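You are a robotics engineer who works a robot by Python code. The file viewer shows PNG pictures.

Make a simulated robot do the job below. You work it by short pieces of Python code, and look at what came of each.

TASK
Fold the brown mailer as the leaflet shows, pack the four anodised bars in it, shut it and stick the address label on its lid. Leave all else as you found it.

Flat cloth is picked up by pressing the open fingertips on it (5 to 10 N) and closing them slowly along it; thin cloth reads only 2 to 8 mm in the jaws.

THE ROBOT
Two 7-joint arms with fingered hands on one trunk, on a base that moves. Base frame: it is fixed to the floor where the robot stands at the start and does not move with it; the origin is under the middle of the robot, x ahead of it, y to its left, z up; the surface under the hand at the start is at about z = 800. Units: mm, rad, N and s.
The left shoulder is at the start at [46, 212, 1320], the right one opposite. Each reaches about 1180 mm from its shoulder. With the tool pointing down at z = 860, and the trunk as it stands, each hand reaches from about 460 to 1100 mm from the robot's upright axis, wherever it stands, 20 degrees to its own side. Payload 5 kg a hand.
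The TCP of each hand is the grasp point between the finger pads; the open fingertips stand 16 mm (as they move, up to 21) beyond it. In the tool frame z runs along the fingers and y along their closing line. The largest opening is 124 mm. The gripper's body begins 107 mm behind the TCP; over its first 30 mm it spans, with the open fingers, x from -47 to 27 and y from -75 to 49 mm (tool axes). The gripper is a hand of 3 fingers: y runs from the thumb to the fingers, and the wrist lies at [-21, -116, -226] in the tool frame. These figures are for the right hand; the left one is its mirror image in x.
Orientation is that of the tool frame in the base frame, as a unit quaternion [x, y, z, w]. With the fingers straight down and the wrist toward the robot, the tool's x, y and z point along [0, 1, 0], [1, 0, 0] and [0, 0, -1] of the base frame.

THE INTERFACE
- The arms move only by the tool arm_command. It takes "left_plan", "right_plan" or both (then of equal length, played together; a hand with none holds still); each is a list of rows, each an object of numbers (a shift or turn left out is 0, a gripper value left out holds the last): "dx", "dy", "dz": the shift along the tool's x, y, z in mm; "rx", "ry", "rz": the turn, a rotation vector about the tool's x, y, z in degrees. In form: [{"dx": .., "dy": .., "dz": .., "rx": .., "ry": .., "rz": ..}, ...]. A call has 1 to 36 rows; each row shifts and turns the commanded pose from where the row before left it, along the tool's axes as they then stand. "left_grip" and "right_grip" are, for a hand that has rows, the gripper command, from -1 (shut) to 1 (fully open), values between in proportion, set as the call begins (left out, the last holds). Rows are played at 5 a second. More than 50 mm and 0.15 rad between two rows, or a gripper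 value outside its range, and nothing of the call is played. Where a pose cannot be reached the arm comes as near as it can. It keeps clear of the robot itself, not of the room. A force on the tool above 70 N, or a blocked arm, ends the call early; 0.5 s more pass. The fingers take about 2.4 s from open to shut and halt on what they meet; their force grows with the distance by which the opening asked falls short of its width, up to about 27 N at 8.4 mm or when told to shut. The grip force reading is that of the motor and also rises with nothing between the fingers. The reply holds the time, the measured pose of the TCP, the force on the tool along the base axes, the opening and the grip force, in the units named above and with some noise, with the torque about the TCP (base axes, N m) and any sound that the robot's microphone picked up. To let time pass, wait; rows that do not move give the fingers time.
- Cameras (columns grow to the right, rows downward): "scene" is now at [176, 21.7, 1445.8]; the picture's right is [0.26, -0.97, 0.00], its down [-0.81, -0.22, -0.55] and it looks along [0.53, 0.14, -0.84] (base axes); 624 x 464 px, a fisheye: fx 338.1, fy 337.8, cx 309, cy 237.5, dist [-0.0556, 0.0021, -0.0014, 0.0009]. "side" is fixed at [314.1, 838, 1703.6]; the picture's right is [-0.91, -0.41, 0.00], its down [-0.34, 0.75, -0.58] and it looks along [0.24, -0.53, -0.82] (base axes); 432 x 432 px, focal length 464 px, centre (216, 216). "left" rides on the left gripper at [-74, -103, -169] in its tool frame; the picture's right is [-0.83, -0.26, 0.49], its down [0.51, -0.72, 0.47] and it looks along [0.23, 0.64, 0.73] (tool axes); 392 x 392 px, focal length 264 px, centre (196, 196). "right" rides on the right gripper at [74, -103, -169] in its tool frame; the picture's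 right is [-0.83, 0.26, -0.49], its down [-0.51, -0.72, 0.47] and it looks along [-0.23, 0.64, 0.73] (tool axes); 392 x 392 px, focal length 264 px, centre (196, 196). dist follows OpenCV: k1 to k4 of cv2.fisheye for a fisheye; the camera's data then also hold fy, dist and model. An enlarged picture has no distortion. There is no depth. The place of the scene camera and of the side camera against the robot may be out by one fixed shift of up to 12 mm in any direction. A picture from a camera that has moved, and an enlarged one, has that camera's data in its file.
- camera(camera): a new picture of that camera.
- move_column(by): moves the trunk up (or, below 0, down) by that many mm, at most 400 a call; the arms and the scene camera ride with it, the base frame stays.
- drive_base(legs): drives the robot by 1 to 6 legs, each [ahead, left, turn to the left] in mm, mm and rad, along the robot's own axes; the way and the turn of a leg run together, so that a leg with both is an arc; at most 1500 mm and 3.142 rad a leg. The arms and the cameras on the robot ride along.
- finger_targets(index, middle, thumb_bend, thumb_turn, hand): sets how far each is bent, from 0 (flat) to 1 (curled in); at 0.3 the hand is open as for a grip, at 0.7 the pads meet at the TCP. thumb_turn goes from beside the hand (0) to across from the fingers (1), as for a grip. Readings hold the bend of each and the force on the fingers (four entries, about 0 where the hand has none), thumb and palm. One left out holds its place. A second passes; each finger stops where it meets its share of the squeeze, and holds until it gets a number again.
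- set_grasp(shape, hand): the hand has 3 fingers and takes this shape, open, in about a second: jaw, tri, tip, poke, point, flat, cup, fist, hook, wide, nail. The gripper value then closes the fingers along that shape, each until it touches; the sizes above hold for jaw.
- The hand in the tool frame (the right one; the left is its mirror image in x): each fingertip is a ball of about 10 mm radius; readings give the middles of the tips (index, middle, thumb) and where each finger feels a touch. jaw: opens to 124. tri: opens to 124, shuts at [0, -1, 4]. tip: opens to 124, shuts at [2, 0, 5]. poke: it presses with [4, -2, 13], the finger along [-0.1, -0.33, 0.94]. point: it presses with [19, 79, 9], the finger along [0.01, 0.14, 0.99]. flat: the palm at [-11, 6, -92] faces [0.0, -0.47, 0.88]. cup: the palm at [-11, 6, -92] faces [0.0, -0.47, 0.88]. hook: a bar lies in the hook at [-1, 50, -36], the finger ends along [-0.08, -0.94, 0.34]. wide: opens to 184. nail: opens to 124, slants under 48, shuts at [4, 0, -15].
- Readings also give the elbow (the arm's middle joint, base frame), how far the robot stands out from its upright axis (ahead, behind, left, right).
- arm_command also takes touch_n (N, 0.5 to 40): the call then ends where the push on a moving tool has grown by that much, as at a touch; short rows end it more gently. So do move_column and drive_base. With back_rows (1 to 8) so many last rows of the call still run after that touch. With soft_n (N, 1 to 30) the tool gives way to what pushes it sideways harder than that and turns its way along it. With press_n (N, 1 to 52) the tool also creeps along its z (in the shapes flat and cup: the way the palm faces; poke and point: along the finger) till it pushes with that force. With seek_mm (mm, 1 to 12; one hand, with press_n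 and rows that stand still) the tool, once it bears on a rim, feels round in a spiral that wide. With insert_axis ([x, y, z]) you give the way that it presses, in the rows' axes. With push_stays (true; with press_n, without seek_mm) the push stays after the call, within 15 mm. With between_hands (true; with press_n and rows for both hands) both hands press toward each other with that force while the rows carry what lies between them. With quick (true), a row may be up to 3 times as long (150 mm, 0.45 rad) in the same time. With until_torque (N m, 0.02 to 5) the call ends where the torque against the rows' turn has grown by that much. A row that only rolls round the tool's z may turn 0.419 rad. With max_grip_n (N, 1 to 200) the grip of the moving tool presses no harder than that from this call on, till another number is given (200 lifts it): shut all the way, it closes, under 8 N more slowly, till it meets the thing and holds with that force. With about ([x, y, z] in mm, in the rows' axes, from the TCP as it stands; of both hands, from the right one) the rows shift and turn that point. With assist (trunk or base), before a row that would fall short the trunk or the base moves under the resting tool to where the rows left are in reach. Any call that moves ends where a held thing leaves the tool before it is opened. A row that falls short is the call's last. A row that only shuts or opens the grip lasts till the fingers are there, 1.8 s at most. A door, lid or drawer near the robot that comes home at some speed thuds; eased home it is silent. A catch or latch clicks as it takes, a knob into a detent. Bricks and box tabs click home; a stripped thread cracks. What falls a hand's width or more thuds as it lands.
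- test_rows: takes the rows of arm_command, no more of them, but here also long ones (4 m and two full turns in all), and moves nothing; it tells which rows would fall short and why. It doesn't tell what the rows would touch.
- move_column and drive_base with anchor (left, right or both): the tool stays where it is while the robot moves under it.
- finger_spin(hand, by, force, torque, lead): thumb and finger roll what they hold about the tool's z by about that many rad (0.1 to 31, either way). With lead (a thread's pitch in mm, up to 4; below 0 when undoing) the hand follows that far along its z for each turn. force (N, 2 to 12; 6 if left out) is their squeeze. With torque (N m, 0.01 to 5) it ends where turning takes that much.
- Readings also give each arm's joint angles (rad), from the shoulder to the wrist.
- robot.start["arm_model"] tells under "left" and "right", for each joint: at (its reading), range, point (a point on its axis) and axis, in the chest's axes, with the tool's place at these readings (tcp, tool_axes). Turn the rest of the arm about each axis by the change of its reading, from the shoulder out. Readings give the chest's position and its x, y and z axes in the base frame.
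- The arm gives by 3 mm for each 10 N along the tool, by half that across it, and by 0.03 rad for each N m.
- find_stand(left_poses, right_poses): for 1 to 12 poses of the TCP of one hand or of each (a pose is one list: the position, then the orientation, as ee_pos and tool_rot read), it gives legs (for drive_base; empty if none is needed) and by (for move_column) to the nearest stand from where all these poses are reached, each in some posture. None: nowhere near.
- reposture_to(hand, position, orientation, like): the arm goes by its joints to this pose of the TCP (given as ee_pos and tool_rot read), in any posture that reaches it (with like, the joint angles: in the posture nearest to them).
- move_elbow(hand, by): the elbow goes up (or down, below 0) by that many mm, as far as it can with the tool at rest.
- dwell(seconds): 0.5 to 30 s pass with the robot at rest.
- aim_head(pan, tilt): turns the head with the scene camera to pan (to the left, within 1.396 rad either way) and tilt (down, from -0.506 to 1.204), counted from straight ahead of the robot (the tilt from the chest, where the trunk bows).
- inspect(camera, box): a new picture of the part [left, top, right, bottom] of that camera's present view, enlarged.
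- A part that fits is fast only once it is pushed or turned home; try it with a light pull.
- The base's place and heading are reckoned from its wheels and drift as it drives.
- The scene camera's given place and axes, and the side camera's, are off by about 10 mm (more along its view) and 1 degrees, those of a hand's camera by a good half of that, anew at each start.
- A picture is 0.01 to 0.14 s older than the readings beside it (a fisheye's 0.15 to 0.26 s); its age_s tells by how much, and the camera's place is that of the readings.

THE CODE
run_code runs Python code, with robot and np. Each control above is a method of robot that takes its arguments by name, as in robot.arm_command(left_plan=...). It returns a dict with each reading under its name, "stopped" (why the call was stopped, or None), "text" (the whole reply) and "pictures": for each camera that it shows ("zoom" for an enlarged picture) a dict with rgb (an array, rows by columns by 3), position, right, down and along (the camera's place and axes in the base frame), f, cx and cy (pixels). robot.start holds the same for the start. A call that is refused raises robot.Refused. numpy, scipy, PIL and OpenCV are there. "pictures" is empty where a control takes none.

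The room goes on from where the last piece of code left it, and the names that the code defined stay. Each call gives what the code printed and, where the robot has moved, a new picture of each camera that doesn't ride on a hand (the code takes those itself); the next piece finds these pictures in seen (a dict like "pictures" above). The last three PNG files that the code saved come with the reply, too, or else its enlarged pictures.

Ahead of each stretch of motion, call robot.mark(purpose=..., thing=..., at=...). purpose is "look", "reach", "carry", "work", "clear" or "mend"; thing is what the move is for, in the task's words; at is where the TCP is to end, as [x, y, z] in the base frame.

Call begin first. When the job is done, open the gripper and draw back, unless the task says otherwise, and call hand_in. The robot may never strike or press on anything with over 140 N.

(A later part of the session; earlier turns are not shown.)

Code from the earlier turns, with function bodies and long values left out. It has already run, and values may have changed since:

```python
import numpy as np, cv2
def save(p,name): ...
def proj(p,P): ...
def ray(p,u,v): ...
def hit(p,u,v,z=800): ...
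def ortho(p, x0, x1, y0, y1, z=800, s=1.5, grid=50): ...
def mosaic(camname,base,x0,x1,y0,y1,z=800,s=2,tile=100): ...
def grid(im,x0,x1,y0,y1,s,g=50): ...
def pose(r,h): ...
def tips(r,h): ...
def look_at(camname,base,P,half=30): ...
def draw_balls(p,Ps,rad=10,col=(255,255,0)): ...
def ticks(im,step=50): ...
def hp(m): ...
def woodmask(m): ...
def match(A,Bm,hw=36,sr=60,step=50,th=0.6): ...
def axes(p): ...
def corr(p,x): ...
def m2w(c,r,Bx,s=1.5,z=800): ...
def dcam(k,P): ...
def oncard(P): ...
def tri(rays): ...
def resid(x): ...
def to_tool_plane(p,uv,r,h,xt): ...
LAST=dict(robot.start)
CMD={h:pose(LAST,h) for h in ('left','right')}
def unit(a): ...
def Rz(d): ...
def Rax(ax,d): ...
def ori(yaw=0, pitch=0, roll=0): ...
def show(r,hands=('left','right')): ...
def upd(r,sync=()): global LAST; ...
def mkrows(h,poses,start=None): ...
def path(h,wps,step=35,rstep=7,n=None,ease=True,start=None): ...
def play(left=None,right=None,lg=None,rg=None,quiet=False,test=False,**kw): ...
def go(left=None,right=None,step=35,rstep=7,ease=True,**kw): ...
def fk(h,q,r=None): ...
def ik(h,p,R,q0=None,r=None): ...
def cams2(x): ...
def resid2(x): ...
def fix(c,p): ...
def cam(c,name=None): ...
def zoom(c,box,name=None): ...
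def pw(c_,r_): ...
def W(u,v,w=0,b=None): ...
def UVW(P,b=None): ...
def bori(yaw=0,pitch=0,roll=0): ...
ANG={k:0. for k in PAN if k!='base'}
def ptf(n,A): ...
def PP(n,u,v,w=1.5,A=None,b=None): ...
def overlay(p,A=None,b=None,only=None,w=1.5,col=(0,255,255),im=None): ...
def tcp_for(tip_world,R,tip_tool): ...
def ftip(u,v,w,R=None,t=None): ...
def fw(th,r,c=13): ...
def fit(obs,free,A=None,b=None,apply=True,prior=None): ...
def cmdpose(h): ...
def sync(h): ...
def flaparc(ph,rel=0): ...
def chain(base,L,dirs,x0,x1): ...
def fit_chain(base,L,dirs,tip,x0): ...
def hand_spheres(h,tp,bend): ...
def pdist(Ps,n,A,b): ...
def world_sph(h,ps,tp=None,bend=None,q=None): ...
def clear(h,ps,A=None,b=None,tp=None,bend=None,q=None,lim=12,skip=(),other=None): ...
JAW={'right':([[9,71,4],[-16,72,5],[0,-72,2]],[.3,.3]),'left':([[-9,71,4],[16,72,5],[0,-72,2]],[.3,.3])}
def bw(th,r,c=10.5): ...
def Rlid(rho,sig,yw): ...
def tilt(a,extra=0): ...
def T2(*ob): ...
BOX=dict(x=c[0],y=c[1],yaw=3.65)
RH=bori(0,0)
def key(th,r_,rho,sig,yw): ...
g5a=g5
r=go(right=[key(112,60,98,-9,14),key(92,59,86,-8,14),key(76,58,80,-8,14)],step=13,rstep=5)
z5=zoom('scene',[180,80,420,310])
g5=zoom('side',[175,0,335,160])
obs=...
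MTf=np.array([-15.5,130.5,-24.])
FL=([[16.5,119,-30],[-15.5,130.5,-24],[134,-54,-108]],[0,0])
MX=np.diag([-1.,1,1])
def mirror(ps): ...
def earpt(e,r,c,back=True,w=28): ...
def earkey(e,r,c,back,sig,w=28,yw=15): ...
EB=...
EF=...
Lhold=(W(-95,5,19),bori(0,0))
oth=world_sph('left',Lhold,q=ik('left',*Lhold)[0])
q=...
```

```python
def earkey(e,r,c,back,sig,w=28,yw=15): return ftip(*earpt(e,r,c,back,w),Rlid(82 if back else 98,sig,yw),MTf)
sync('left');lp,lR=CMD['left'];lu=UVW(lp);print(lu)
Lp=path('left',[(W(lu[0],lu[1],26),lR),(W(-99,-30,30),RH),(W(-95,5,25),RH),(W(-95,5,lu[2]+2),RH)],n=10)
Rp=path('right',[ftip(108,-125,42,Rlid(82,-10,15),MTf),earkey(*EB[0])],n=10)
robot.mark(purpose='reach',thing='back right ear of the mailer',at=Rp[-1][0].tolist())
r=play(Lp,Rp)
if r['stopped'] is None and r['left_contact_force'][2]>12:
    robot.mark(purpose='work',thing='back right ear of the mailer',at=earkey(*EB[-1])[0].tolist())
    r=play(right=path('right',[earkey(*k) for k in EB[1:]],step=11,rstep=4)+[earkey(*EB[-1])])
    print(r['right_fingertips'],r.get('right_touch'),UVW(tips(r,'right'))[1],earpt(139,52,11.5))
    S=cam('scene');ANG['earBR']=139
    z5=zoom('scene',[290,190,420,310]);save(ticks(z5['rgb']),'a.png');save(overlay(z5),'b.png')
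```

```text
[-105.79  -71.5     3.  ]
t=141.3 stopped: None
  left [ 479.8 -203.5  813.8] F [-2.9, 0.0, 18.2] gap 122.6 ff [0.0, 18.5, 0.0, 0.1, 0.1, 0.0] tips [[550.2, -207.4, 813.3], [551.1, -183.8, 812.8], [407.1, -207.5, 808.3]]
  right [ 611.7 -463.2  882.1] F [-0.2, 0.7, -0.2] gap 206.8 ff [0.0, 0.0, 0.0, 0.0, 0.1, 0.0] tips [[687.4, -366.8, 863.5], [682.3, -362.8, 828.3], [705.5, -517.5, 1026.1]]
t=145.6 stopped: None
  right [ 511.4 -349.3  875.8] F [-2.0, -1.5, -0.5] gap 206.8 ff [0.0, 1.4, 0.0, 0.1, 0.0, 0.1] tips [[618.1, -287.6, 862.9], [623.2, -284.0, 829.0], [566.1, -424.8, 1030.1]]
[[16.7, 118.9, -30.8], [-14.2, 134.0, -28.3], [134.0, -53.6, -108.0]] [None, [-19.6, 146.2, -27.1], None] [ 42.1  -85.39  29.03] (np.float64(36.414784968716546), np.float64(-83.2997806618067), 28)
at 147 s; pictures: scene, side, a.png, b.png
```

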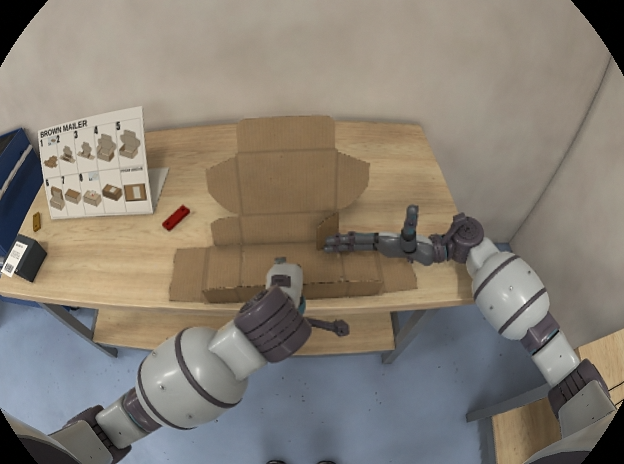

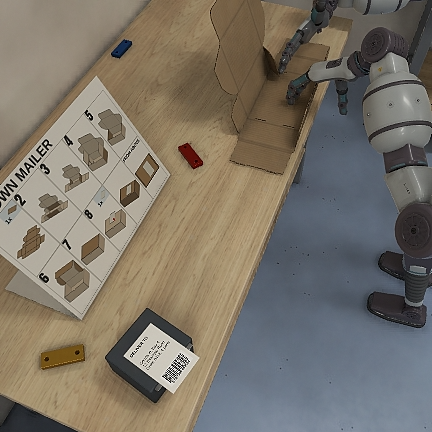

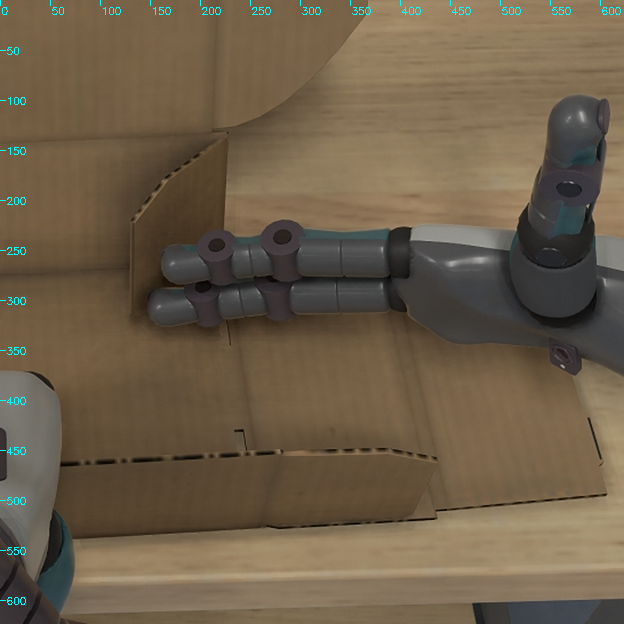

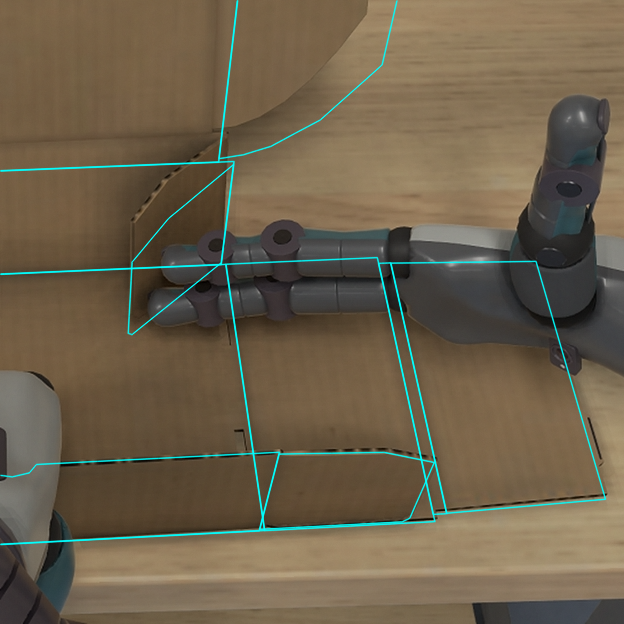

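```python
fit([(z5,'back',(157,-115,1.5),(228,133)),(z5,'earBR',(139.3,-186,1.5),(133,220)),(z5,'earBR',(82.5,-186,1.5),(131,314))],['back','earBR'],apply=False)
robot.mark(purpose='clear',thing='back right ear of the mailer',at=ftip(10,-200,28,Rlid(90,8,15),MTf)[0].tolist())
r=go(right=[earkey(112,52,12,True,8),earkey(88,52,14,True,6),ftip(12,-170,28,Rlid(88,8,15),MTf),ftip(-20,-205,28,Rlid(92,9,15),MTf)],step=16,rstep=5)
S=cam('scene');z5=zoom('scene',[290,190,420,310]);save(ticks(z5['rgb']),'a.png')
```

```text
{'back': 70.0, 'earBR': 137.4} res mm [0.3 0.3 0.3]
t=149.4 stopped: None
  right [ 457.9 -477.7  856.5] F [-0.2, 0.6, 0.1] gap 206.8 ff [0.1, 0.1, 0.1, 0.0, 0.1, 0.1] tips [[564.2, -414.2, 863.1], [570.3, -408.8, 829.2], [485.7, -553.7, 1017.6]]
at 149 s; pictures: scene, side, a.png
```

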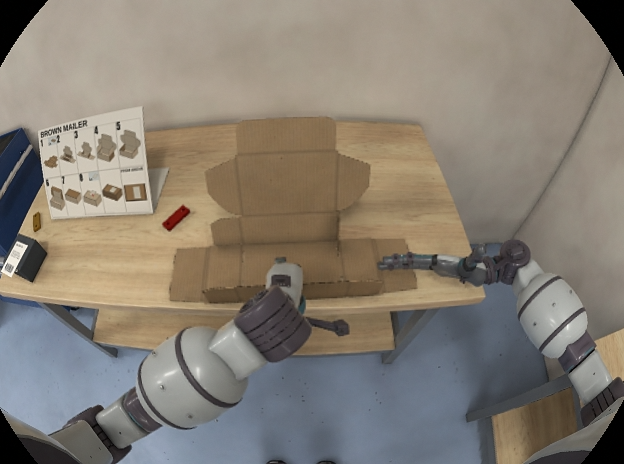

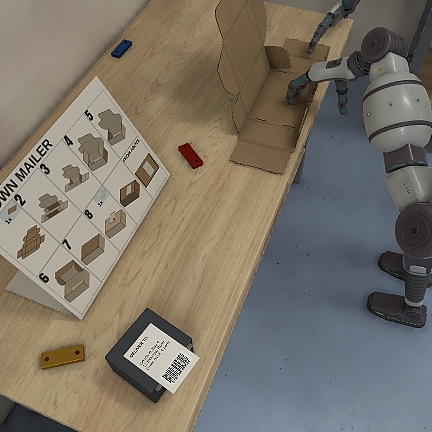

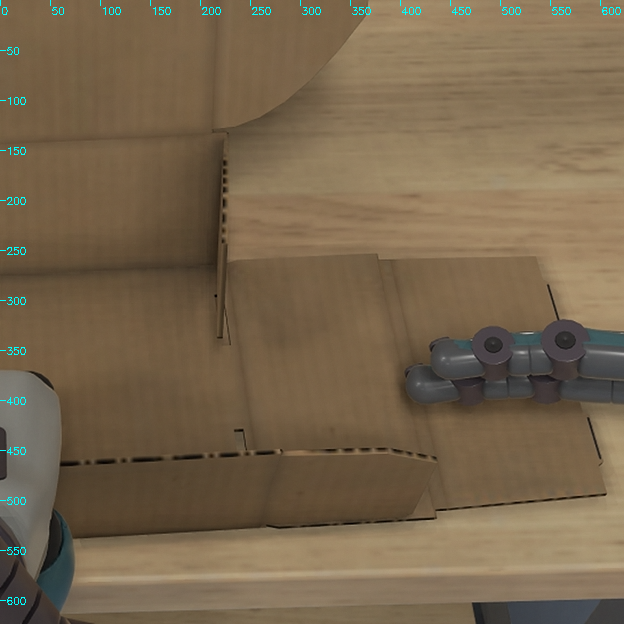

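```python
fit([(z5,'back',(157,-115,1.5),(228,132)),(z5,'earBR',(139.3,-186,1.5),(226,244)),(z5,'earBR',(82.5,-186,1.5),(220,337)),(z5,'front',(-156.5,-115,1.5),(281,451))],['back','earBR','front'],A=dict(ANG,earBR=95))
z6=zoom('scene',[180,80,420,310]);save(overlay(z6),'a.png')
```

```text
{'back': 70.3, 'earBR': 98.5, 'front': 89.4} res mm [1.2 0.8 0.6 0.7]
at 149 s; pictures: a.png
```

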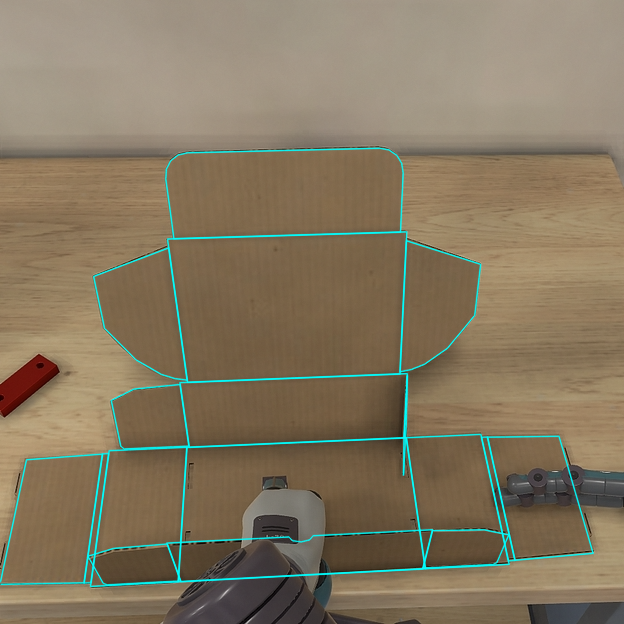

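```python
EF=[(0,52,18,False,12),(20,52,12,False,12),(45,52,12,False,10),(70,52,12,False,5),(95,52,12,False,0),(116,52,11,False,-4),(135,52,10.5,False,-6)]
def earkey(e,r,c,back,sig,w=24,yw=15): return ftip(*earpt(e,r,c,back,w),Rlid(82 if back else 98,sig,yw),MTf)
wp=[ftip(-75,-208,26,Rlid(96,11,15),MTf),ftip(-100,-192,24,Rlid(98,12,15),MTf),earkey(*EF[0])]
Rp=path('right',wp,step=20)
print([clear('right',p_,None,None,*FL,lim=5) for p_ in Rp])
robot.mark(purpose='reach',thing='front right ear of the mailer',at=Rp[-1][0].tolist())
r=play(right=Rp)
if r['stopped'] is None:
    robot.mark(purpose='work',thing='front right ear of the mailer',at=earkey(*EF[-1])[0].tolist())
    r=play(right=path('right',[earkey(*k) for k in EF[1:]],step=11,rstep=4)+[earkey(*EF[-1])])
    print(r['right_fingertips'],r.get('right_touch'),UVW(tips(r,'right'))[1],earpt(135,52,10.5,False))
    S=cam('scene')
    z5=zoom('scene',[290,190,420,310]);save(ticks(z5['rgb']),'a.png')
    g5=zoom('side',[250,30,340,120]);save(ticks(g5['rgb']),'b.png')
```

```text
[[], [], [], [], [], [], [], []]
t=151.5 stopped: None
  right [ 375.4 -438.4  837.7] F [0.0, -0.4, -0.5] gap 206.8 ff [0.1, 0.1, 0.1, 0.0, 0.0, 0.0] tips [[483.1, -380.3, 857.2], [493.3, -374.7, 824.3], [381.5, -518.0, 999.3]]
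t=154.9 stopped: None
  right [ 457.5 -382.1  850.1] F [0.8, -0.2, 0.9] gap 207.2 ff [0.1, 1.5, 0.0, 0.0, 0.1, 0.1] tips [[544.6, -294.4, 859.3], [548.2, -288.5, 826.0], [496.8, -447.5, 1013.4]]
[[16.7, 118.9, -30.8], [-14.2, 129.9, -22.1], [134.0, -53.6, -108.0]] [None, [-11.2, 130.8, -14.7], None] [-33.06 -84.65  26.05] (np.float64(-33.415923251888046), np.float64(-85.65506858075828), 28)
at 155 s; pictures: scene, side, a.png, b.png
```

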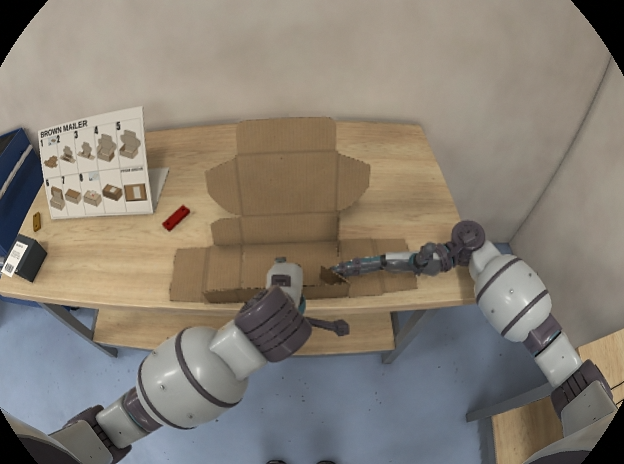

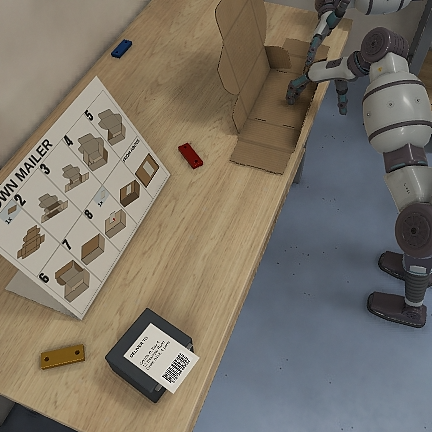

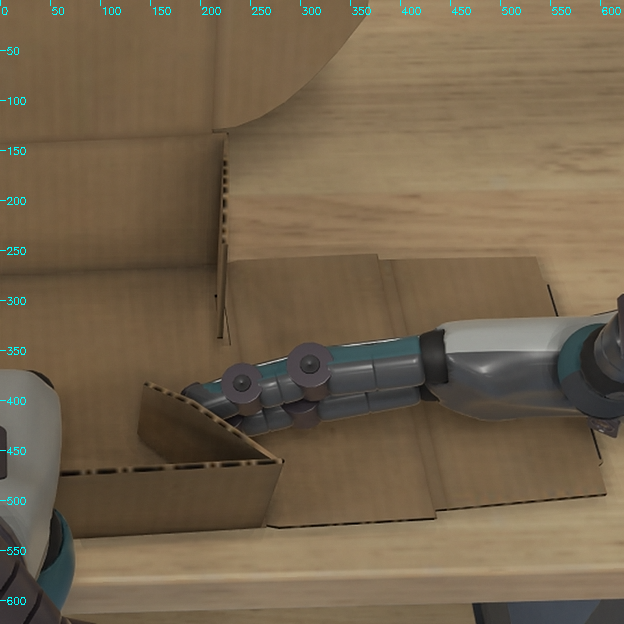

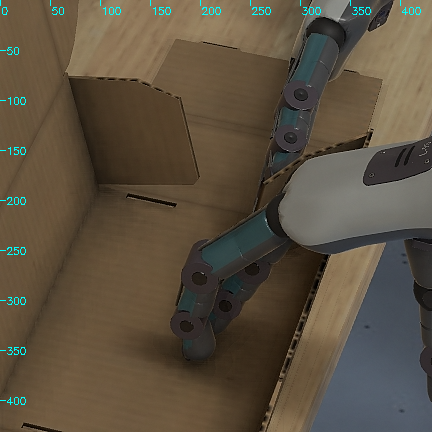

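```python
fit([(z5,'front',(-156.5,-115,1.5),(283,462)),(z5,'earFR',(-139.3,-186,1.5),(146,383)),(z5,'earFR',(-82.5,-186,1.5),(139,435))],['front','earFR'],A=dict(ANG,earFR=135))
ANG['earFR']=95
sync('left');lp,lR=CMD['left'];RD=bori(0,-20);JL=np.array([3.5,71.5,4.5])
Ra=path('right',[earkey(110,52,12,False,-3),earkey(86,52,14,False,0),ftip(-25,-175,32,Rlid(95,2,15),MTf)],n=7)
Rb=path('right',[ftip(-45,-230,110,Rlid(75,15,10),MTf),(W(-110,-270,230),bori(-45,-25,40))],n=16,start=Ra[-1])
La=[(lp,lR)]*3+path('left',[(lp+[0,0,20],lR),ftip(-45,0,20,bori(0,-14),JL),ftip(-62,0,18,RD,JL)],n=9)
Lb=path('left',[ftip(-66-47,0,18,RD,JL)],n=11,start=La[-1])
Lp=La+Lb;Rp=Ra+Rb
for i in range(0,len(Lp),2): print(i,clear('left',Lp[i],lim=5) if i<12 else '',clear('right',Rp[i],None,None,*FL,lim=8,other=world_sph('left',Lp[i],q=ik('left',*Lp[i])[0]),q=ik('right',*Rp[i])[0]))
t=play(Lp,Rp,test=True)
```

```text
{'front': 85.8, 'earFR': 136.9} res mm [1.  1.  1.4]
0 ['base-indextip -10', 'table-middletip -9'] ['earFR-index2 -10']
2 ['base-indextip -10', 'table-middletip -9'] ['earFR-middletip 4']
4 [] []
6 [] []
8 [] []
10 [] []
12  []
14  []
16  []
18  []
20  []
22  []
every row is in reach
left fingertips at the last pose, as now bent (base frame): [[462.0, -222.0, 819.0], [462.0, -197.0, 818.0], [328.0, -222.0, 870.0]]
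right fingertips at the last pose, as now bent (base frame): [[593.0, -537.0, 1023.0], [587.0, -552.0, 994.0], [499.0, -458.0, 1209.0]]
at 155 s; pictures: scene, side
```

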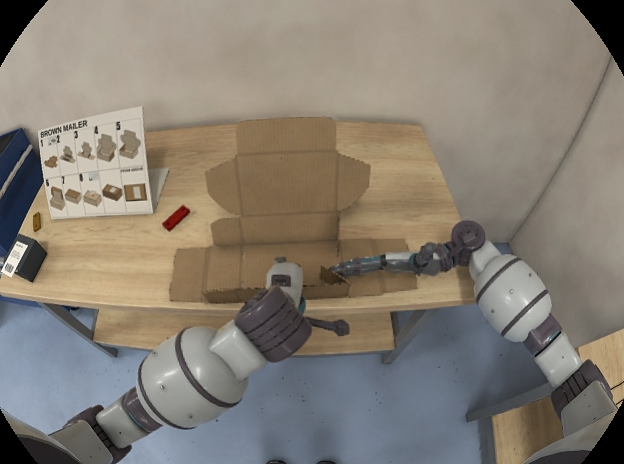

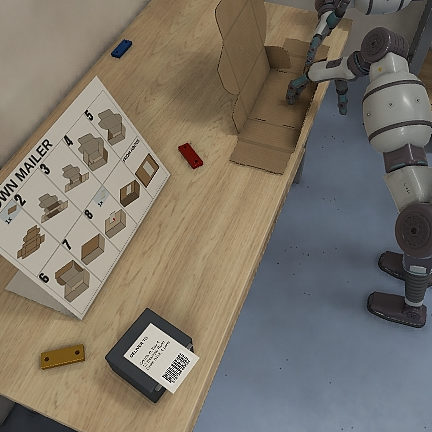

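```python
Lp=[(lp,lR)]+La+Lb
robot.mark(purpose='carry',thing='brown mailer',at=Lp[-1][0].tolist())
r=play(Lp,Rp)
S=cam('scene');D=cam('side')
z5=zoom('scene',[290,200,430,340]);save(ticks(z5['rgb']),'a.png')
z6=zoom('scene',[150,200,290,340]);save(ticks(z6['rgb']),'b.png')
g5=zoom('side',[215,30,355,190]);save(ticks(cv2.resize(g5['rgb'],None,fx=2,fy=2,interpolation=cv2.INTER_CUBIC)),'c.png')
```

```text
t=161.3 stopped: None
  left [ 398.3 -216.7  846.9] F [0.0, -0.3, -0.4] gap 122.8 ff [0.0, 0.0, 0.0, 0.1, 0.0, 0.0] tips [[462.7, -220.0, 819.3], [463.5, -196.6, 817.7], [329.1, -220.5, 869.9]]
  right [ 485.2 -478.5 1030.1] F [0.7, 0.1, 0.9] gap 207.2 ff [0.0, 0.0, 0.0, 0.0, 0.0, 0.0] tips [[594.1, -537.3, 1023.5], [588.5, -555.6, 995.0], [499.8, -457.7, 1208.6]]
at 161 s; pictures: scene, side, a.png, b.png, c.png
```

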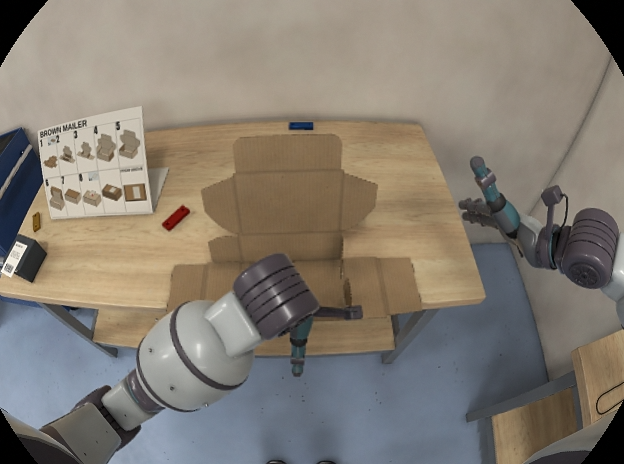

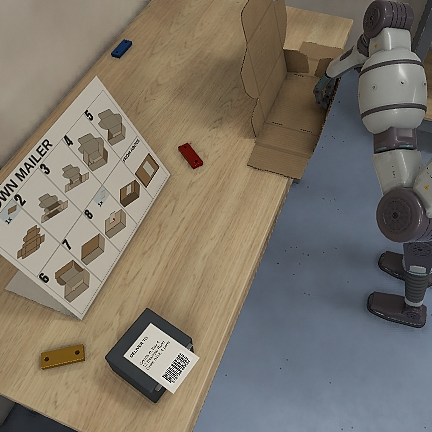

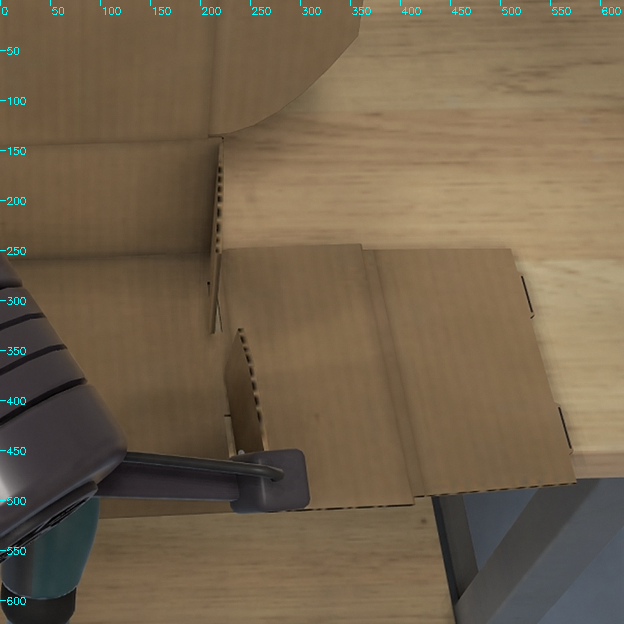

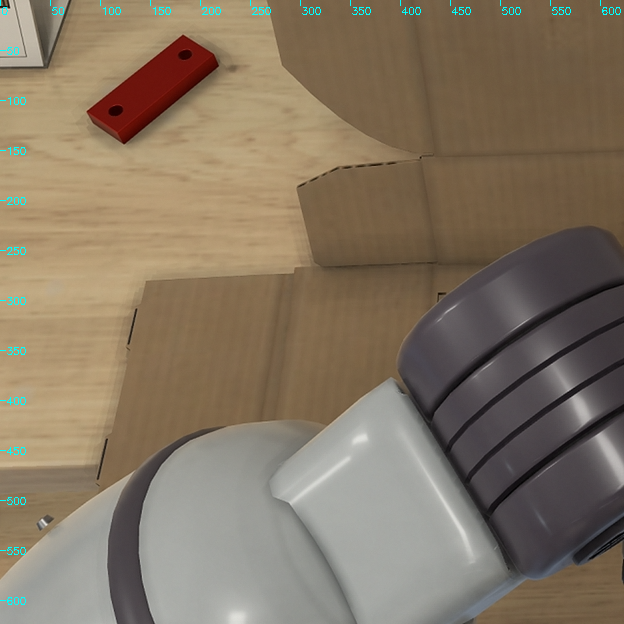

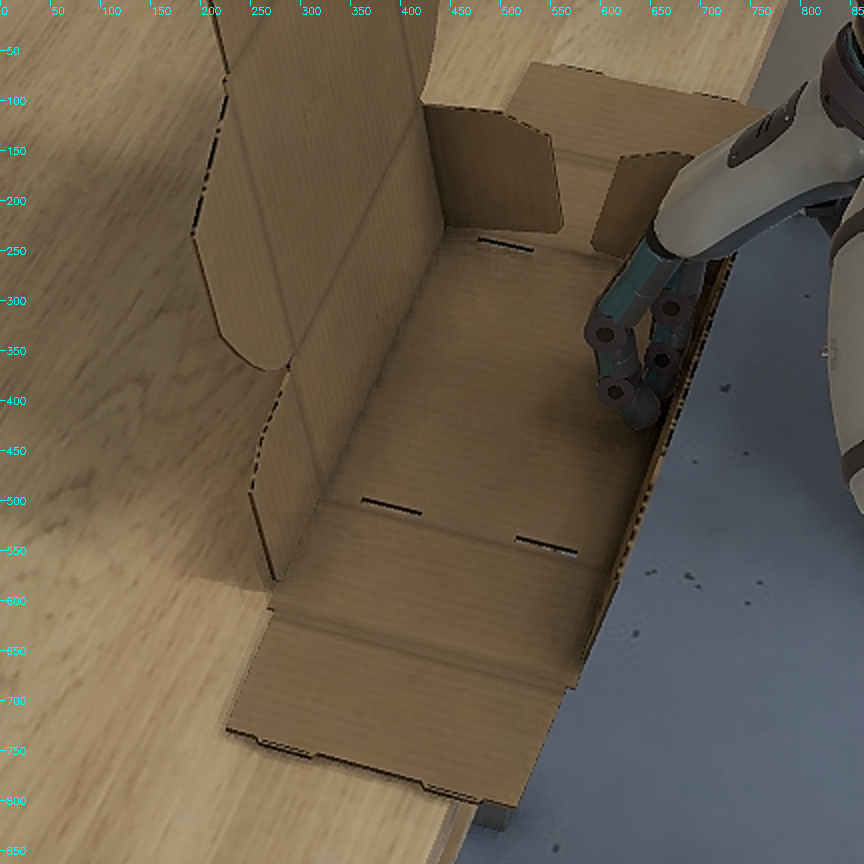

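```python
obs=[(z5,'outR',(77.4,-199,3),(361,244)),(z5,'outR',(-77.4,-199,3),(414,504)),(z5,'inR',(-70.4,-283.5,3),(576,482)),(z5,'inR',(70.4,-283.5,3),(511,249)),(z6,'inL',(70.4,283.5,3),(146,281)),(z6,'outL',(77.4,199,3),(295,267)),
(z5,'back',(157,-115,1.5),(223,137)),(z6,'back',(157,115,1.5),(421,157)),(z6,'earBL',(139.3,186,1.5),(297,186)),(z5,'earBR',(82.5,-186,1.5),(213,332)),(z5,'earFR',(-139.3,-186,1.5),(240,329)),
(g5,'inL',(70.4,283.5,3),(113.5,364.5)),(g5,'inL',(-70.4,283.5,3),(259,403)),(g5,'earFR',(-139.3,-186,1.5),(310,78.5)),(g5,'earFR',(-82.5,-186,1.5),(296,124)),(g5,'earBR',(139.3,-186,1.5),(275.5,68))]
BOX['x']-=47
fit(obs,['x','y','yaw','back','earBR','earFR','front']);du=Rz(BOX['yaw'])@np.array([1.,0,0]);dv=Rz(BOX['yaw'])@np.array([0,1.,0])
for v in (-190,0,190):
    y=W(-60,v)[1];print(v,'table edge u',UVW([467.4+(90-y)*.0352,y,800])[0])
```

```text
{'x': 525.0, 'y': -205.4, 'yaw': 3.4, 'back': 74.1, 'earBR': 97.7, 'earFR': 92.3, 'front': 84.5} res mm [0.4 0.7 0.2 0.5 1.4 0.3 0.6 0.  0.9 0.6 0.9 0.9 2.  2.6 0.5 1.8]
-190 table edge u -51.78906340407724
0 table edge u -47.23190101140319
190 table edge u -42.67473861872907
at 161 s; pictures: none, as the robot has not moved
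```

```python
FLl=([[-16.5,119,-30],[15.5,130.5,-24],[-134,-54,-108]],[0,0])
RH=bori(0,0);Rhold=(W(-93,-5,5),RH)
Lstage=mirror((W(-70,-290,190),bori(-50,-30,40)))
Lw1=[(CMD['left'][0]+[8,0,60],RD),(W(-105,80,185),bori(10,-20,-8)),Lstage]
Rw1=[(W(-110,-170,210),bori(-15,-10,12)),(W(-97,-20,135),RH)]
n=17;Lp=path('left',Lw1,n=n);Rp=[CMD['right']]*4+path('right',Rw1,n=n-4)
Lw2=[mirror(ftip(70,-250,90,Rlid(78,0,15),MTf)),mirror(ftip(112,-200,36,Rlid(82,-11,15),MTf)),mirror(earkey(*EB[0]))]
Lp2=path('left',Lw2,start=Lp[-1],step=28);Rp2=path('right',[(W(-94,-7,60),RH),(W(-93,-5,22),RH),Rhold],start=Rp[-1],n=len(Lp2))
ql=LAST['left_joint angles'];qr=LAST['right_joint angles']
for i,(a,b_) in enumerate(zip(Lp+Lp2,Rp+Rp2)):
    if i%2: continue
    ql,e1,pts=ik('left',*a,ql);qr,e2,_=ik('right',*b_,qr);sh=JAW['left'] if i<n else FLl
    print(i,round(e1),round(e2),pts[5].round(),clear('left',a,None,None,*sh,q=ql,lim=10,other=world_sph('right',b_,*JAW['right'],q=qr)),clear('right',b_,None,None,*JAW['right'],lim=10))
t=play(Lp+Lp2,Rp+Rp2,test=True)
```

```text
0 0 0 [ 366. -199. 1111.] ['front-indextip 8'] []
2 0 0 [ 372. -198. 1159.] [] []
4 0 0 [ 373. -156. 1204.] [] []
6 12 23 [ 387.  -96. 1229.] [] []
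8 26 44 [ 394.  -27. 1222.] [] []
10 31 49 [ 385.   48. 1209.] [] []
12 26 47 [ 359.  116. 1193.] [] []
14 12 27 [ 324.  169. 1179.] [] []
16 0 33 [ 302.  197. 1170.] [] []
18 0 37 [ 320.  241. 1158.] [] []
20 0 44 [ 357.  296. 1131.] [] []
22 0 52 [ 404.  335. 1096.] [] []
24 0 60 [ 459.  358. 1055.] [] []
26 0 67 [ 517.  364. 1009.] [] []
28 0 75 [576. 356. 964.] [] []
30 0 83 [647. 329. 922.] [] ['base-middletip 7', 'table-middletip 10']
32 0 91 [670. 288. 894.] ['earBL-indextip 5'] ['base-middletip -9', 'table-middletip -6']
left hand would fall short: row 7, 8, 9, 10, 11, 12, 13 (row 7: joint 4 at its end (1 is at the shoulder); short by 17.0 mm and 0.035 rad; another posture of the arm reaches the last pose; with assist the robot looks for a place from which the rows are in reach)
right hand would fall short: row 6, 7, 8, 9, 10, 11, 12, 13, 15 (row 6: joint 4 at its end (1 is at the shoulder); short by 5.0 mm and 0.017 rad; no clear posture reaches the last pose from here; it does with the base 100.0 mm ahead and 0.0 to the left; it does with the tool turned by [0.262, 0.017, 0.0] rad about the base axes; with assist the robot looks for a place from which the rows are in reach)
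left fingertips at the last pose, as now bent (base frame): [[565.0, -3.0, 864.0], [561.0, 1.0, 841.0], [495.0, 117.0, 898.0]]
right fingertips at the last pose, as now bent (base frame): [[550.0, -193.0, 836.0], [564.0, -223.0, 829.0], [372.0, -85.0, 914.0]]
at 161 s; pictures: scene, side
```

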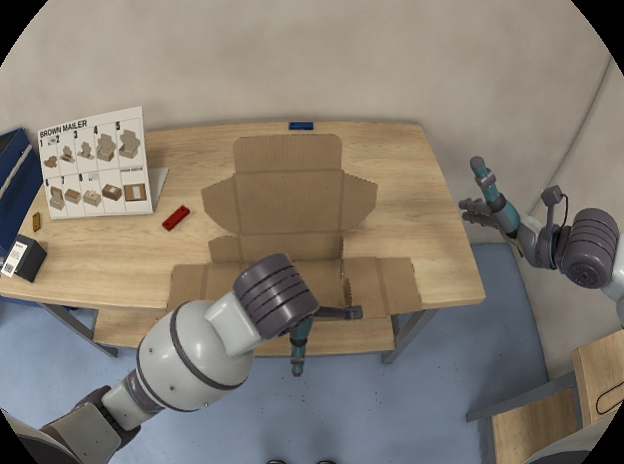

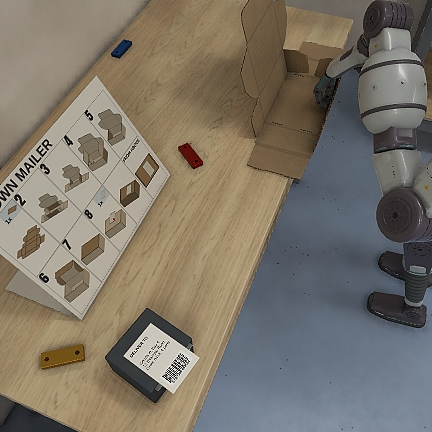

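```python
print(LAST['right_joint angles'],LAST['left_joint angles'],LAST['chest position'],LAST['right_elbow'])
for back in (0,80):
    rr=dict(LAST);rr['chest position']=np.array(LAST['chest position'])+[-back,0,0]
    ql=LAST['left_joint angles'];qr=LAST['right_joint angles']
    for i,(a,b_) in enumerate(zip(Lp+Lp2,Rp+Rp2)):
        ql,e1,pts=ik('left',*a,ql,rr);qr,e2,p2=ik('right',*b_,qr,rr)
        if i%4==0: print(back,i,round(e1),ql,round(e2),qr,p2[3].round())
print(ik('right',*Rhold,[.3,0.2,-.6,2.2,-.3,-1.5,.5]))
```

```text
[-0.555, 1.491, 0.581, 2.466, 0.99, -0.754, 1.806] [0.567, 0.386, -0.827, 2.332, 0.225, -2.012, 1.03] [26.1, -225.9, 1325.6] [48.5, -916.1, 1283.6]
0 0 0 [ 0.73  0.48 -0.97  2.34  0.38 -1.99  1.23] 0 [-0.55  1.49  0.58  2.47  0.98 -0.75  1.81] [  50. -916. 1284.]
0 4 0 [ 1.01  0.62 -1.01  2.46  0.73 -1.99  1.52] 0 [-0.55  1.51  0.58  2.49  0.97 -0.78  1.8 ] [  56. -916. 1289.]
0 8 26 [ 1.38  1.1  -1.3   2.49  1.   -1.43  1.74] 44 [-0.32  2.21  0.21  2.49  0.81 -0.58  2.13] [ 250. -817. 1530.]
0 12 26 [ 1.46  1.52 -1.51  2.49  0.96 -0.89  1.82] 47 [-0.66  2.55  0.61  2.49  0.8  -0.95  2.23] [ 402. -689. 1518.]
0 16 0 [ 1.41  1.77 -1.61  2.49  0.78 -0.56  2.06] 33 [-1.13  2.55  0.99  2.49  0.6  -1.38  2.05] [ 458. -681. 1346.]
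0 20 0 [ 1.5   1.74 -1.7   2.21  2.11 -0.45  0.63] 44 [-1.13  2.55  0.92  2.49  0.52 -1.34  2.09] [ 457. -682. 1344.]
0 24 0 [ 1.55  1.52 -1.8   1.84  2.76 -0.9  -0.09] 60 [-1.13  2.55  0.85  2.46  0.46 -1.26  2.12] [ 456. -684. 1342.]
0 28 0 [ 1.3   1.21 -1.56  1.44  2.84 -1.42 -0.29] 75 [-1.13  2.55  0.79  2.43  0.4  -1.18  2.14] [ 456. -685. 1340.]
0 32 0 [ 1.31  0.92 -1.58  1.14  2.78 -1.59 -0.36] 91 [-1.13  2.55  0.73  2.39  0.35 -1.12  2.17] [ 455. -686. 1338.]
80 0 0 [ 0.68  0.34 -0.76  2.19  0.3  -1.99  0.96] 0 [-0.63  1.74  0.63  2.3   1.01 -0.6   1.92] [  64. -906. 1353.]
80 4 0 [ 0.97  0.54 -0.85  2.29  0.68 -1.99  1.3 ] 0 [-0.62  1.75  0.62  2.32  1.   -0.63  1.91] [  68. -905. 1357.]
80 8 0 [ 0.79  0.76 -0.55  2.39  0.82 -1.82  1.37] 0 [-0.64  2.    0.65  2.44  0.89 -0.86  1.93] [ 161. -864. 1420.]
80 12 0 [ 0.39  0.92 -0.12  2.4   0.9  -1.48  1.45] 0 [-0.78  2.39  0.76  2.45  0.77 -1.06  2.08] [ 304. -747. 1459.]
80 16 0 [ 0.07  0.83  0.27  2.34  0.99 -1.29  1.42] 17 [-1.13  2.55  1.03  2.36  0.63 -1.32  1.95] [ 378. -680. 1347.]
80 20 0 [ 0.13  0.82  0.31  2.06  1.49 -1.29  0.93] 31 [-1.13  2.55  0.97  2.34  0.58 -1.25  1.98] [ 377. -681. 1345.]
80 24 0 [ 0.4   0.75  0.14  1.67  1.84 -1.58  0.52] 48 [-1.13  2.55  0.9   2.31  0.52 -1.17  2.01] [ 377. -683. 1343.]
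80 28 0 [ 0.71  0.63 -0.06  1.21  1.97 -1.96  0.24] 64 [-1.13  2.55  0.84  2.29  0.46 -1.1   2.05] [ 376. -684. 1341.]
80 32 0 [ 1.02  0.59 -0.6   0.79  2.09 -1.97 -0.11] 80 [-1.13  2.55  0.78  2.26  0.41 -1.03  2.08] [ 376. -685. 1340.]
(array([ 0.19,  0.18, -0.65,  2.3 , -0.3 , -1.54,  0.54]), np.float64(0.0005034146303021534), [array([  45.08, -353.89, 1319.18]), array([  45.11, -437.59, 1319.17]), array([  25.59, -462.8 , 1179.19]), array([   7.84, -500.16,  845.01]), array([ 117.29, -411.72,  883.11]), array([ 318.11, -244.  , 1030.51]), array([ 351.15, -242.02,  986.54])])
at 161 s; pictures: none, as the robot has not moved
```

```python
robot.mark(purpose='clear',thing='brown mailer',at=(CMD['left'][0]+[14,0,88]).tolist())
t=go(left=[(CMD['left'][0]+[8,0,30],RD),(CMD['left'][0]+[16,0,88],bori(0,-14))],test=True)
if 'fall short' not in t['text']:
    r=go(left=[(CMD['left'][0]+[8,0,30],RD),(CMD['left'][0]+[16,0,88],bori(0,-14))],step=25)
    if r['stopped'] is None and tips(r,'left')[:,2].min()>895:
        robot.mark(purpose='reach',thing='left ears of the mailer',at=(CMD['left'][0]-[80,0,0]).tolist())
        r=upd(robot.drive_base(legs=[[-80,0,0]]));print(r['robot x, y, heading'])
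        r=upd(robot.set_grasp(shape='jaw',hand='right'),('left','right'));sync('left');sync('right');show(r)
        S=cam('scene');z5=zoom('scene',[170,120,440,330]);save(overlay(z5),'a.png')
```

```text
every row is in reach
left fingertips at the last pose, as now bent (base frame): [[481.0, -222.0, 914.0], [481.0, -197.0, 912.0], [342.0, -222.0, 950.0]]
t=162.9 stopped: None
  left [ 413.1 -216.2  934.3] F [-0.3, 0.1, 0.2] gap 122.2 ff [0.0, 0.0, 0.0, 0.1, 0.0, 0.0] tips [[480.9, -220.4, 912.8], [481.1, -196.3, 912.3], [341.8, -219.8, 949.9]]
[-83.8, -225.4, 0.004]
t=165.5 stopped: None
  left [ 333.1 -217.5  934.7] F [0.9, -0.4, -0.6] gap 122.2 ff [0.0, 0.0, 0.1, 0.0, 0.1, 0.0] tips [[400.8, -221.8, 913.0], [401.1, -197.6, 912.5], [261.9, -221.1, 950.5]]
  right [ 404.5 -479.7 1029.4] F [-0.8, 0.2, 0.4] gap 123.7 ff [0.0, 0.0, 0.1, 0.1, 0.0, 0.0] tips [[471.5, -500.0, 1009.1], [461.5, -514.6, 991.2], [344.1, -443.7, 1057.4]]
at 166 s; pictures: scene, side, a.png
```

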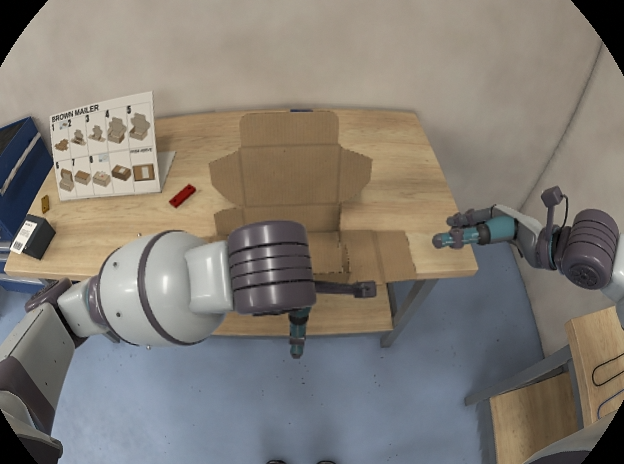

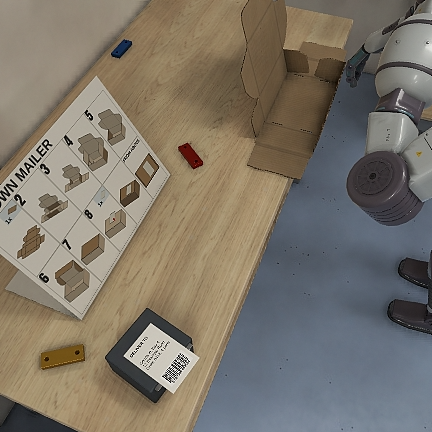

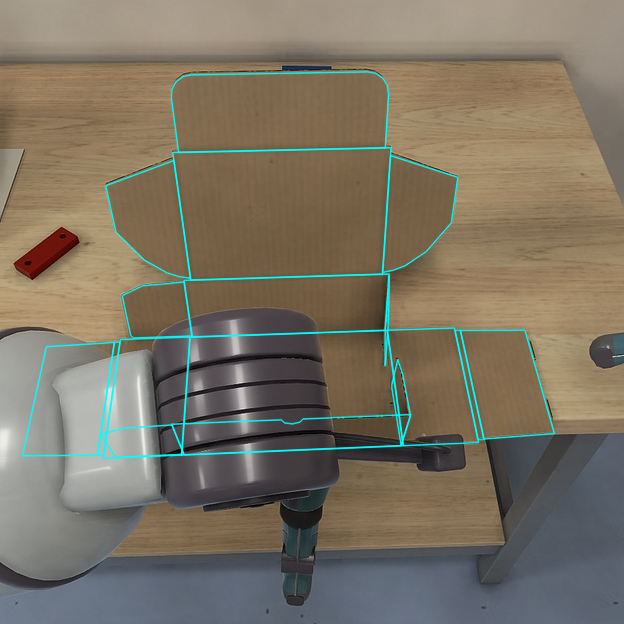

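```python
Lstage=mirror((W(-90,-300,165),bori(-52,-35,42)))
Lw1=[(W(-160,110,140),bori(14,-18,-10)),Lstage]
Rw1=[(W(-150,-170,170),bori(-15,-10,12)),(W(-105,-25,125),RH)]
n=16;Lp=path('left',Lw1,n=n);Rp=[CMD['right']]*3+path('right',Rw1,n=n-3)
Lw2=[mirror(ftip(60,-250,80,Rlid(78,0,15),MTf)),mirror(ftip(112,-200,32,Rlid(82,-11,15),MTf)),mirror(earkey(*EB[0]))]
Lp2=path('left',Lw2,start=Lp[-1],step=28);Rp2=path('right',[(W(-95,-7,65),RH),(W(-93,-5,24),RH),Rhold],start=Rp[-1],n=len(Lp2))
for i,(a,b_) in enumerate(zip(Lp+Lp2,Rp+Rp2)):
    if i%2==0: print(i,clear('left',a,None,None,*(JAW['left'] if i<n else FLl),lim=10,other=world_sph('right',b_,*JAW['right'])),clear('right',b_,None,None,*JAW['right'],lim=10),end=' | ')
t=play(Lp+Lp2,Rp+Rp2,test=True)
```

```text
0 [] [] | 2 [] [] | 4 [] [] | 6 [] [] | 8 [] [] | 10 [] [] | 12 [] [] | 14 [] [] | 16 [] [] | 18 [] [] | 20 [] [] | 22 [] [] | 24 [] [] | 26 [] [] | 28 [] [] | 30 [] ['base-middletip -2', 'table-middletip 1'] | 32 ['earBL-indextip -0'] ['base-indextip -10', 'table-middletip -10'] | right hand would fall short: row 7, 9, 25, 26, 27, 28, 29, 30, 31, 32 (row 7: joint 4 at its end (1 is at the shoulder); short by 7.0 mm and 0.035 rad; the last pose is in reach with the trunk moved by -150.0 mm; with assist the robot looks for a place from which the rows are in reach)
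left fingertips at the last pose, as now bent (base frame): [[565.0, -4.0, 864.0], [561.0, 0.0, 841.0], [495.0, 117.0, 898.0]]
right fingertips at the last pose, as now bent (base frame): [[504.0, -202.0, 801.0], [508.0, -227.0, 800.0], [357.0, -211.0, 803.0]]
at 166 s; pictures: scene, side
```

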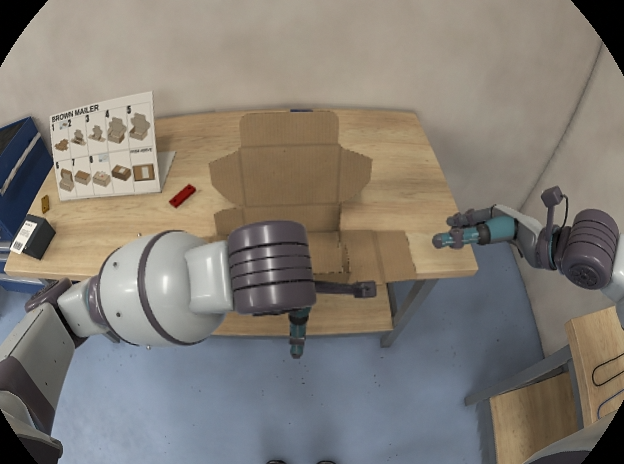

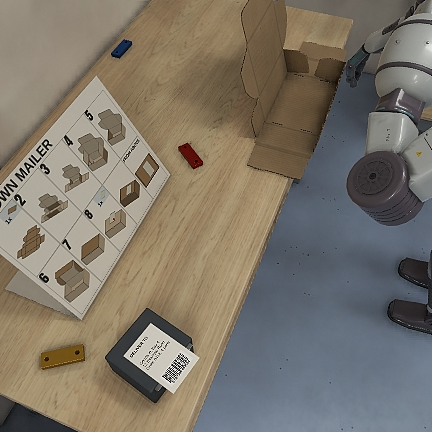

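```python
Rst=(W(-125,-25,135),RH)
qt,e,pts=ik('right',*Rst,[.3,0.35,-.65,2.3,-.2,-1.6,.6]);print(qt,e,pts[3])
q0=np.array(LAST['right_joint angles']);oth=world_sph('left',Lstage,*FLl,q=ik('left',*Lstage,[0.2,0.8,0.2,2.2,1.1,-1.3,1.2])[0])
for t in np.linspace(0,1,9):
    q=q0+(qt-q0)*t;p,R,pts=fk('right',q);print(round(t,2),UVW(p).round(),pts[3].round(),clear('right',(p,R),None,None,*JAW['right'],q=q,lim=40,other=oth))
```

```text
[ 0.49  0.19 -0.62  2.41 -0.11 -1.89  0.55] 0.0022002587920242423 [  72.07 -507.06  857.52]
0.0 [-138. -266.  230.] [ -31. -916. 1284.] []
0.12 [-150. -316.  187.] [ -80. -906. 1223.] []
0.25 [-163. -338.  143.] [-112. -881. 1153.] []
0.38 [-171. -331.  101.] [-123. -843. 1079.] []
0.5 [-171. -299.   70.] [-113. -793. 1007.] []
0.62 [-162. -246.   54.] [ -85. -732.  945.] ['inR-indextip 38']
0.75 [-147. -178.   59.] [ -41. -663.  896.] ['outR-middletip 36', 'spR-middletip 35', 'inR-middletip 34']
0.88 [-133. -102.   86.] [  13. -587.  867.] ['front-index2 11', 'earFR-indextip 0']
1.0 [-125.  -25.  135.] [  72. -507.  858.] []
at 166 s; pictures: none, as the robot has not moved
```

```python
robot.mark(purpose='reach',thing='base of the mailer',at=Rhold[0].tolist())
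r=upd(robot.move_elbow(hand='right',by=-330));print(r['right_joint angles'],r['right_elbow'],r['stopped']);sync('right')
Rw1=[(W(-135,-170,165),bori(-15,-10,12)),(W(-105,-25,125),RH)]
Rp=[CMD['right']]*3+path('right',Rw1,n=n-3);Rp2=path('right',[(W(-95,-7,65),RH),(W(-93,-5,24),RH),Rhold],start=Rp[-1],n=len(Lp2))
t=play(Lp+Lp2,Rp+Rp2,test=True)
```

```text
[0.166, 0.709, 0.274, 2.468, 0.998, -1.487, 1.299] [-57.1, -757.1, 963.1] None
every row is in reach
left fingertips at the last pose, as now bent (base frame): [[565.0, -4.0, 864.0], [561.0, 0.0, 841.0], [495.0, 117.0, 898.0]]
right fingertips at the last pose, as now bent (base frame): [[503.0, -203.0, 801.0], [505.0, -228.0, 800.0], [361.0, -220.0, 803.0]]
at 169 s; pictures: scene, side
```

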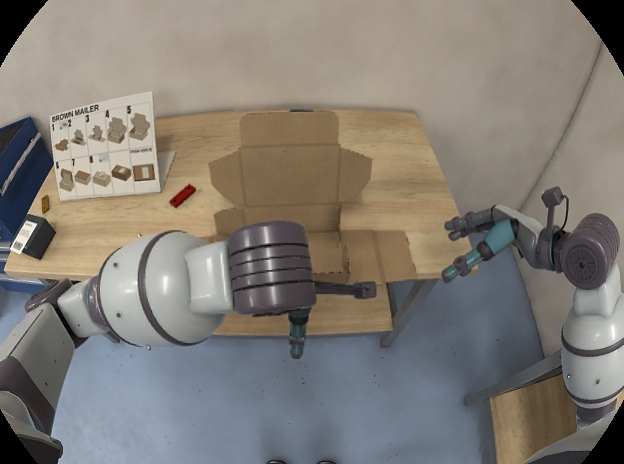

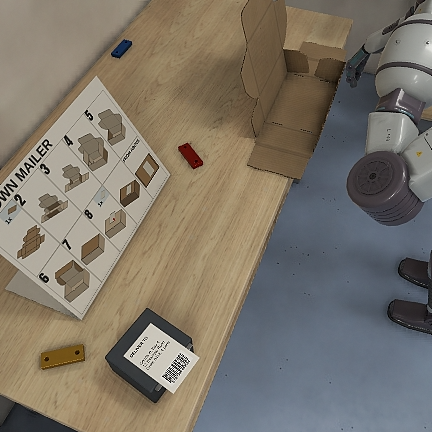

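```python
def earkeyL(e,r,c,back,sig,rho=None,w=24,yw=15): return mirror(ftip(*earpt(e,r,c,back,w),Rlid(rho or (82 if back else 98),sig,yw),MTf))
robot.mark(purpose='reach',thing='back left ear of the mailer',at=earkeyL(0,52,19,True,-12,76)[0].tolist())
r=play(Lp,Rp)
assert r['stopped'] is None
r=upd(robot.finger_targets(index=0.0,middle=0.0,thumb_bend=0.1,thumb_turn=0.0,hand='left'))
Lw2=[mirror(ftip(60,-255,85,Rlid(74,0,15),MTf)),mirror(ftip(116,-215,36,Rlid(76,-11,15),MTf)),earkeyL(0,52,19,True,-12,76)]
Lp2=path('left',Lw2,step=24);Rp2=path('right',[(W(-95,-7,65),RH),(W(-93,-5,21),RH)],n=len(Lp2))
r=play(Lp2,Rp2)
assert r['stopped'] is None
r=play(right=[(W(-93,-5,w),RH) for w in (18,16,15,15,15,15)],press_n=20,push_stays=True)
print(r['left_fingertips'],r['left_bend'],UVW(tips(r,'left')),UVW(tips(r,'right')))
S=cam('scene');z5=zoom('scene',[150,140,400,330]);save(overlay(z5),'a.png')
```

```text
t=172.3 stopped: None
  left [417.1  88.9 965.4] F [-0.2, 0.3, -0.7] gap 122.2 ff [0.1, 0.0, 0.1, 0.0, 0.0, 0.0] tips [[477.9, 113.8, 937.8], [464.5, 124.7, 920.9], [359.9, 54.4, 995.0]]
  right [ 423.2 -235.9  925.9] F [0.1, -0.2, 0.2] gap 118.7 ff [0.0, 0.1, 0.0, 0.0, 0.1, 0.0] tips [[492.7, -222.7, 921.3], [495.8, -247.5, 920.6], [351.6, -240.6, 923.9]]
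t=177.9 stopped: None
  left [541.4  58.6 884.9] F [-0.6, 0.0, 0.8] gap 203.5 ff [0.1, 0.0, 0.1, 0.0, 0.0, 0.0] tips [[625.1, -27.5, 857.9], [618.6, -33.8, 825.8], [640.6, 120.9, 1017.0]]
  right [ 432.9 -217.1  822. ] F [-0.3, 0.1, 0.7] gap 118.7 ff [0.0, 0.0, 0.1, 0.1, 0.0, 0.0] tips [[502.4, -203.9, 817.4], [505.5, -228.7, 816.7], [361.3, -221.8, 820.0]]
t=179.6 stopped: None
  right [ 431.9 -215.1  815. ] F [-6.0, -0.3, 20.2] gap 118.2 ff [0.0, 20.5, 0.0, 0.0, 0.1, 0.1] tips [[501.6, -202.2, 813.8], [504.2, -226.3, 814.6], [360.4, -219.6, 809.5]]
[[-15.8, 118.4, -29.7], [14.5, 131.2, -23.9], [-134.7, -50.4, -107.0]] [0.0, 0.0, 0.17, 0.0] [[107.55 170.87  58.62]
 [100.65 165.09  26.46]
 [134.07 319.42 219.36]] [[ -23.17    4.58   13.82]
 [ -22.07  -19.72   14.61]
 [-165.15   -4.45    9.46]]
at 180 s; pictures: scene, side, a.png
```

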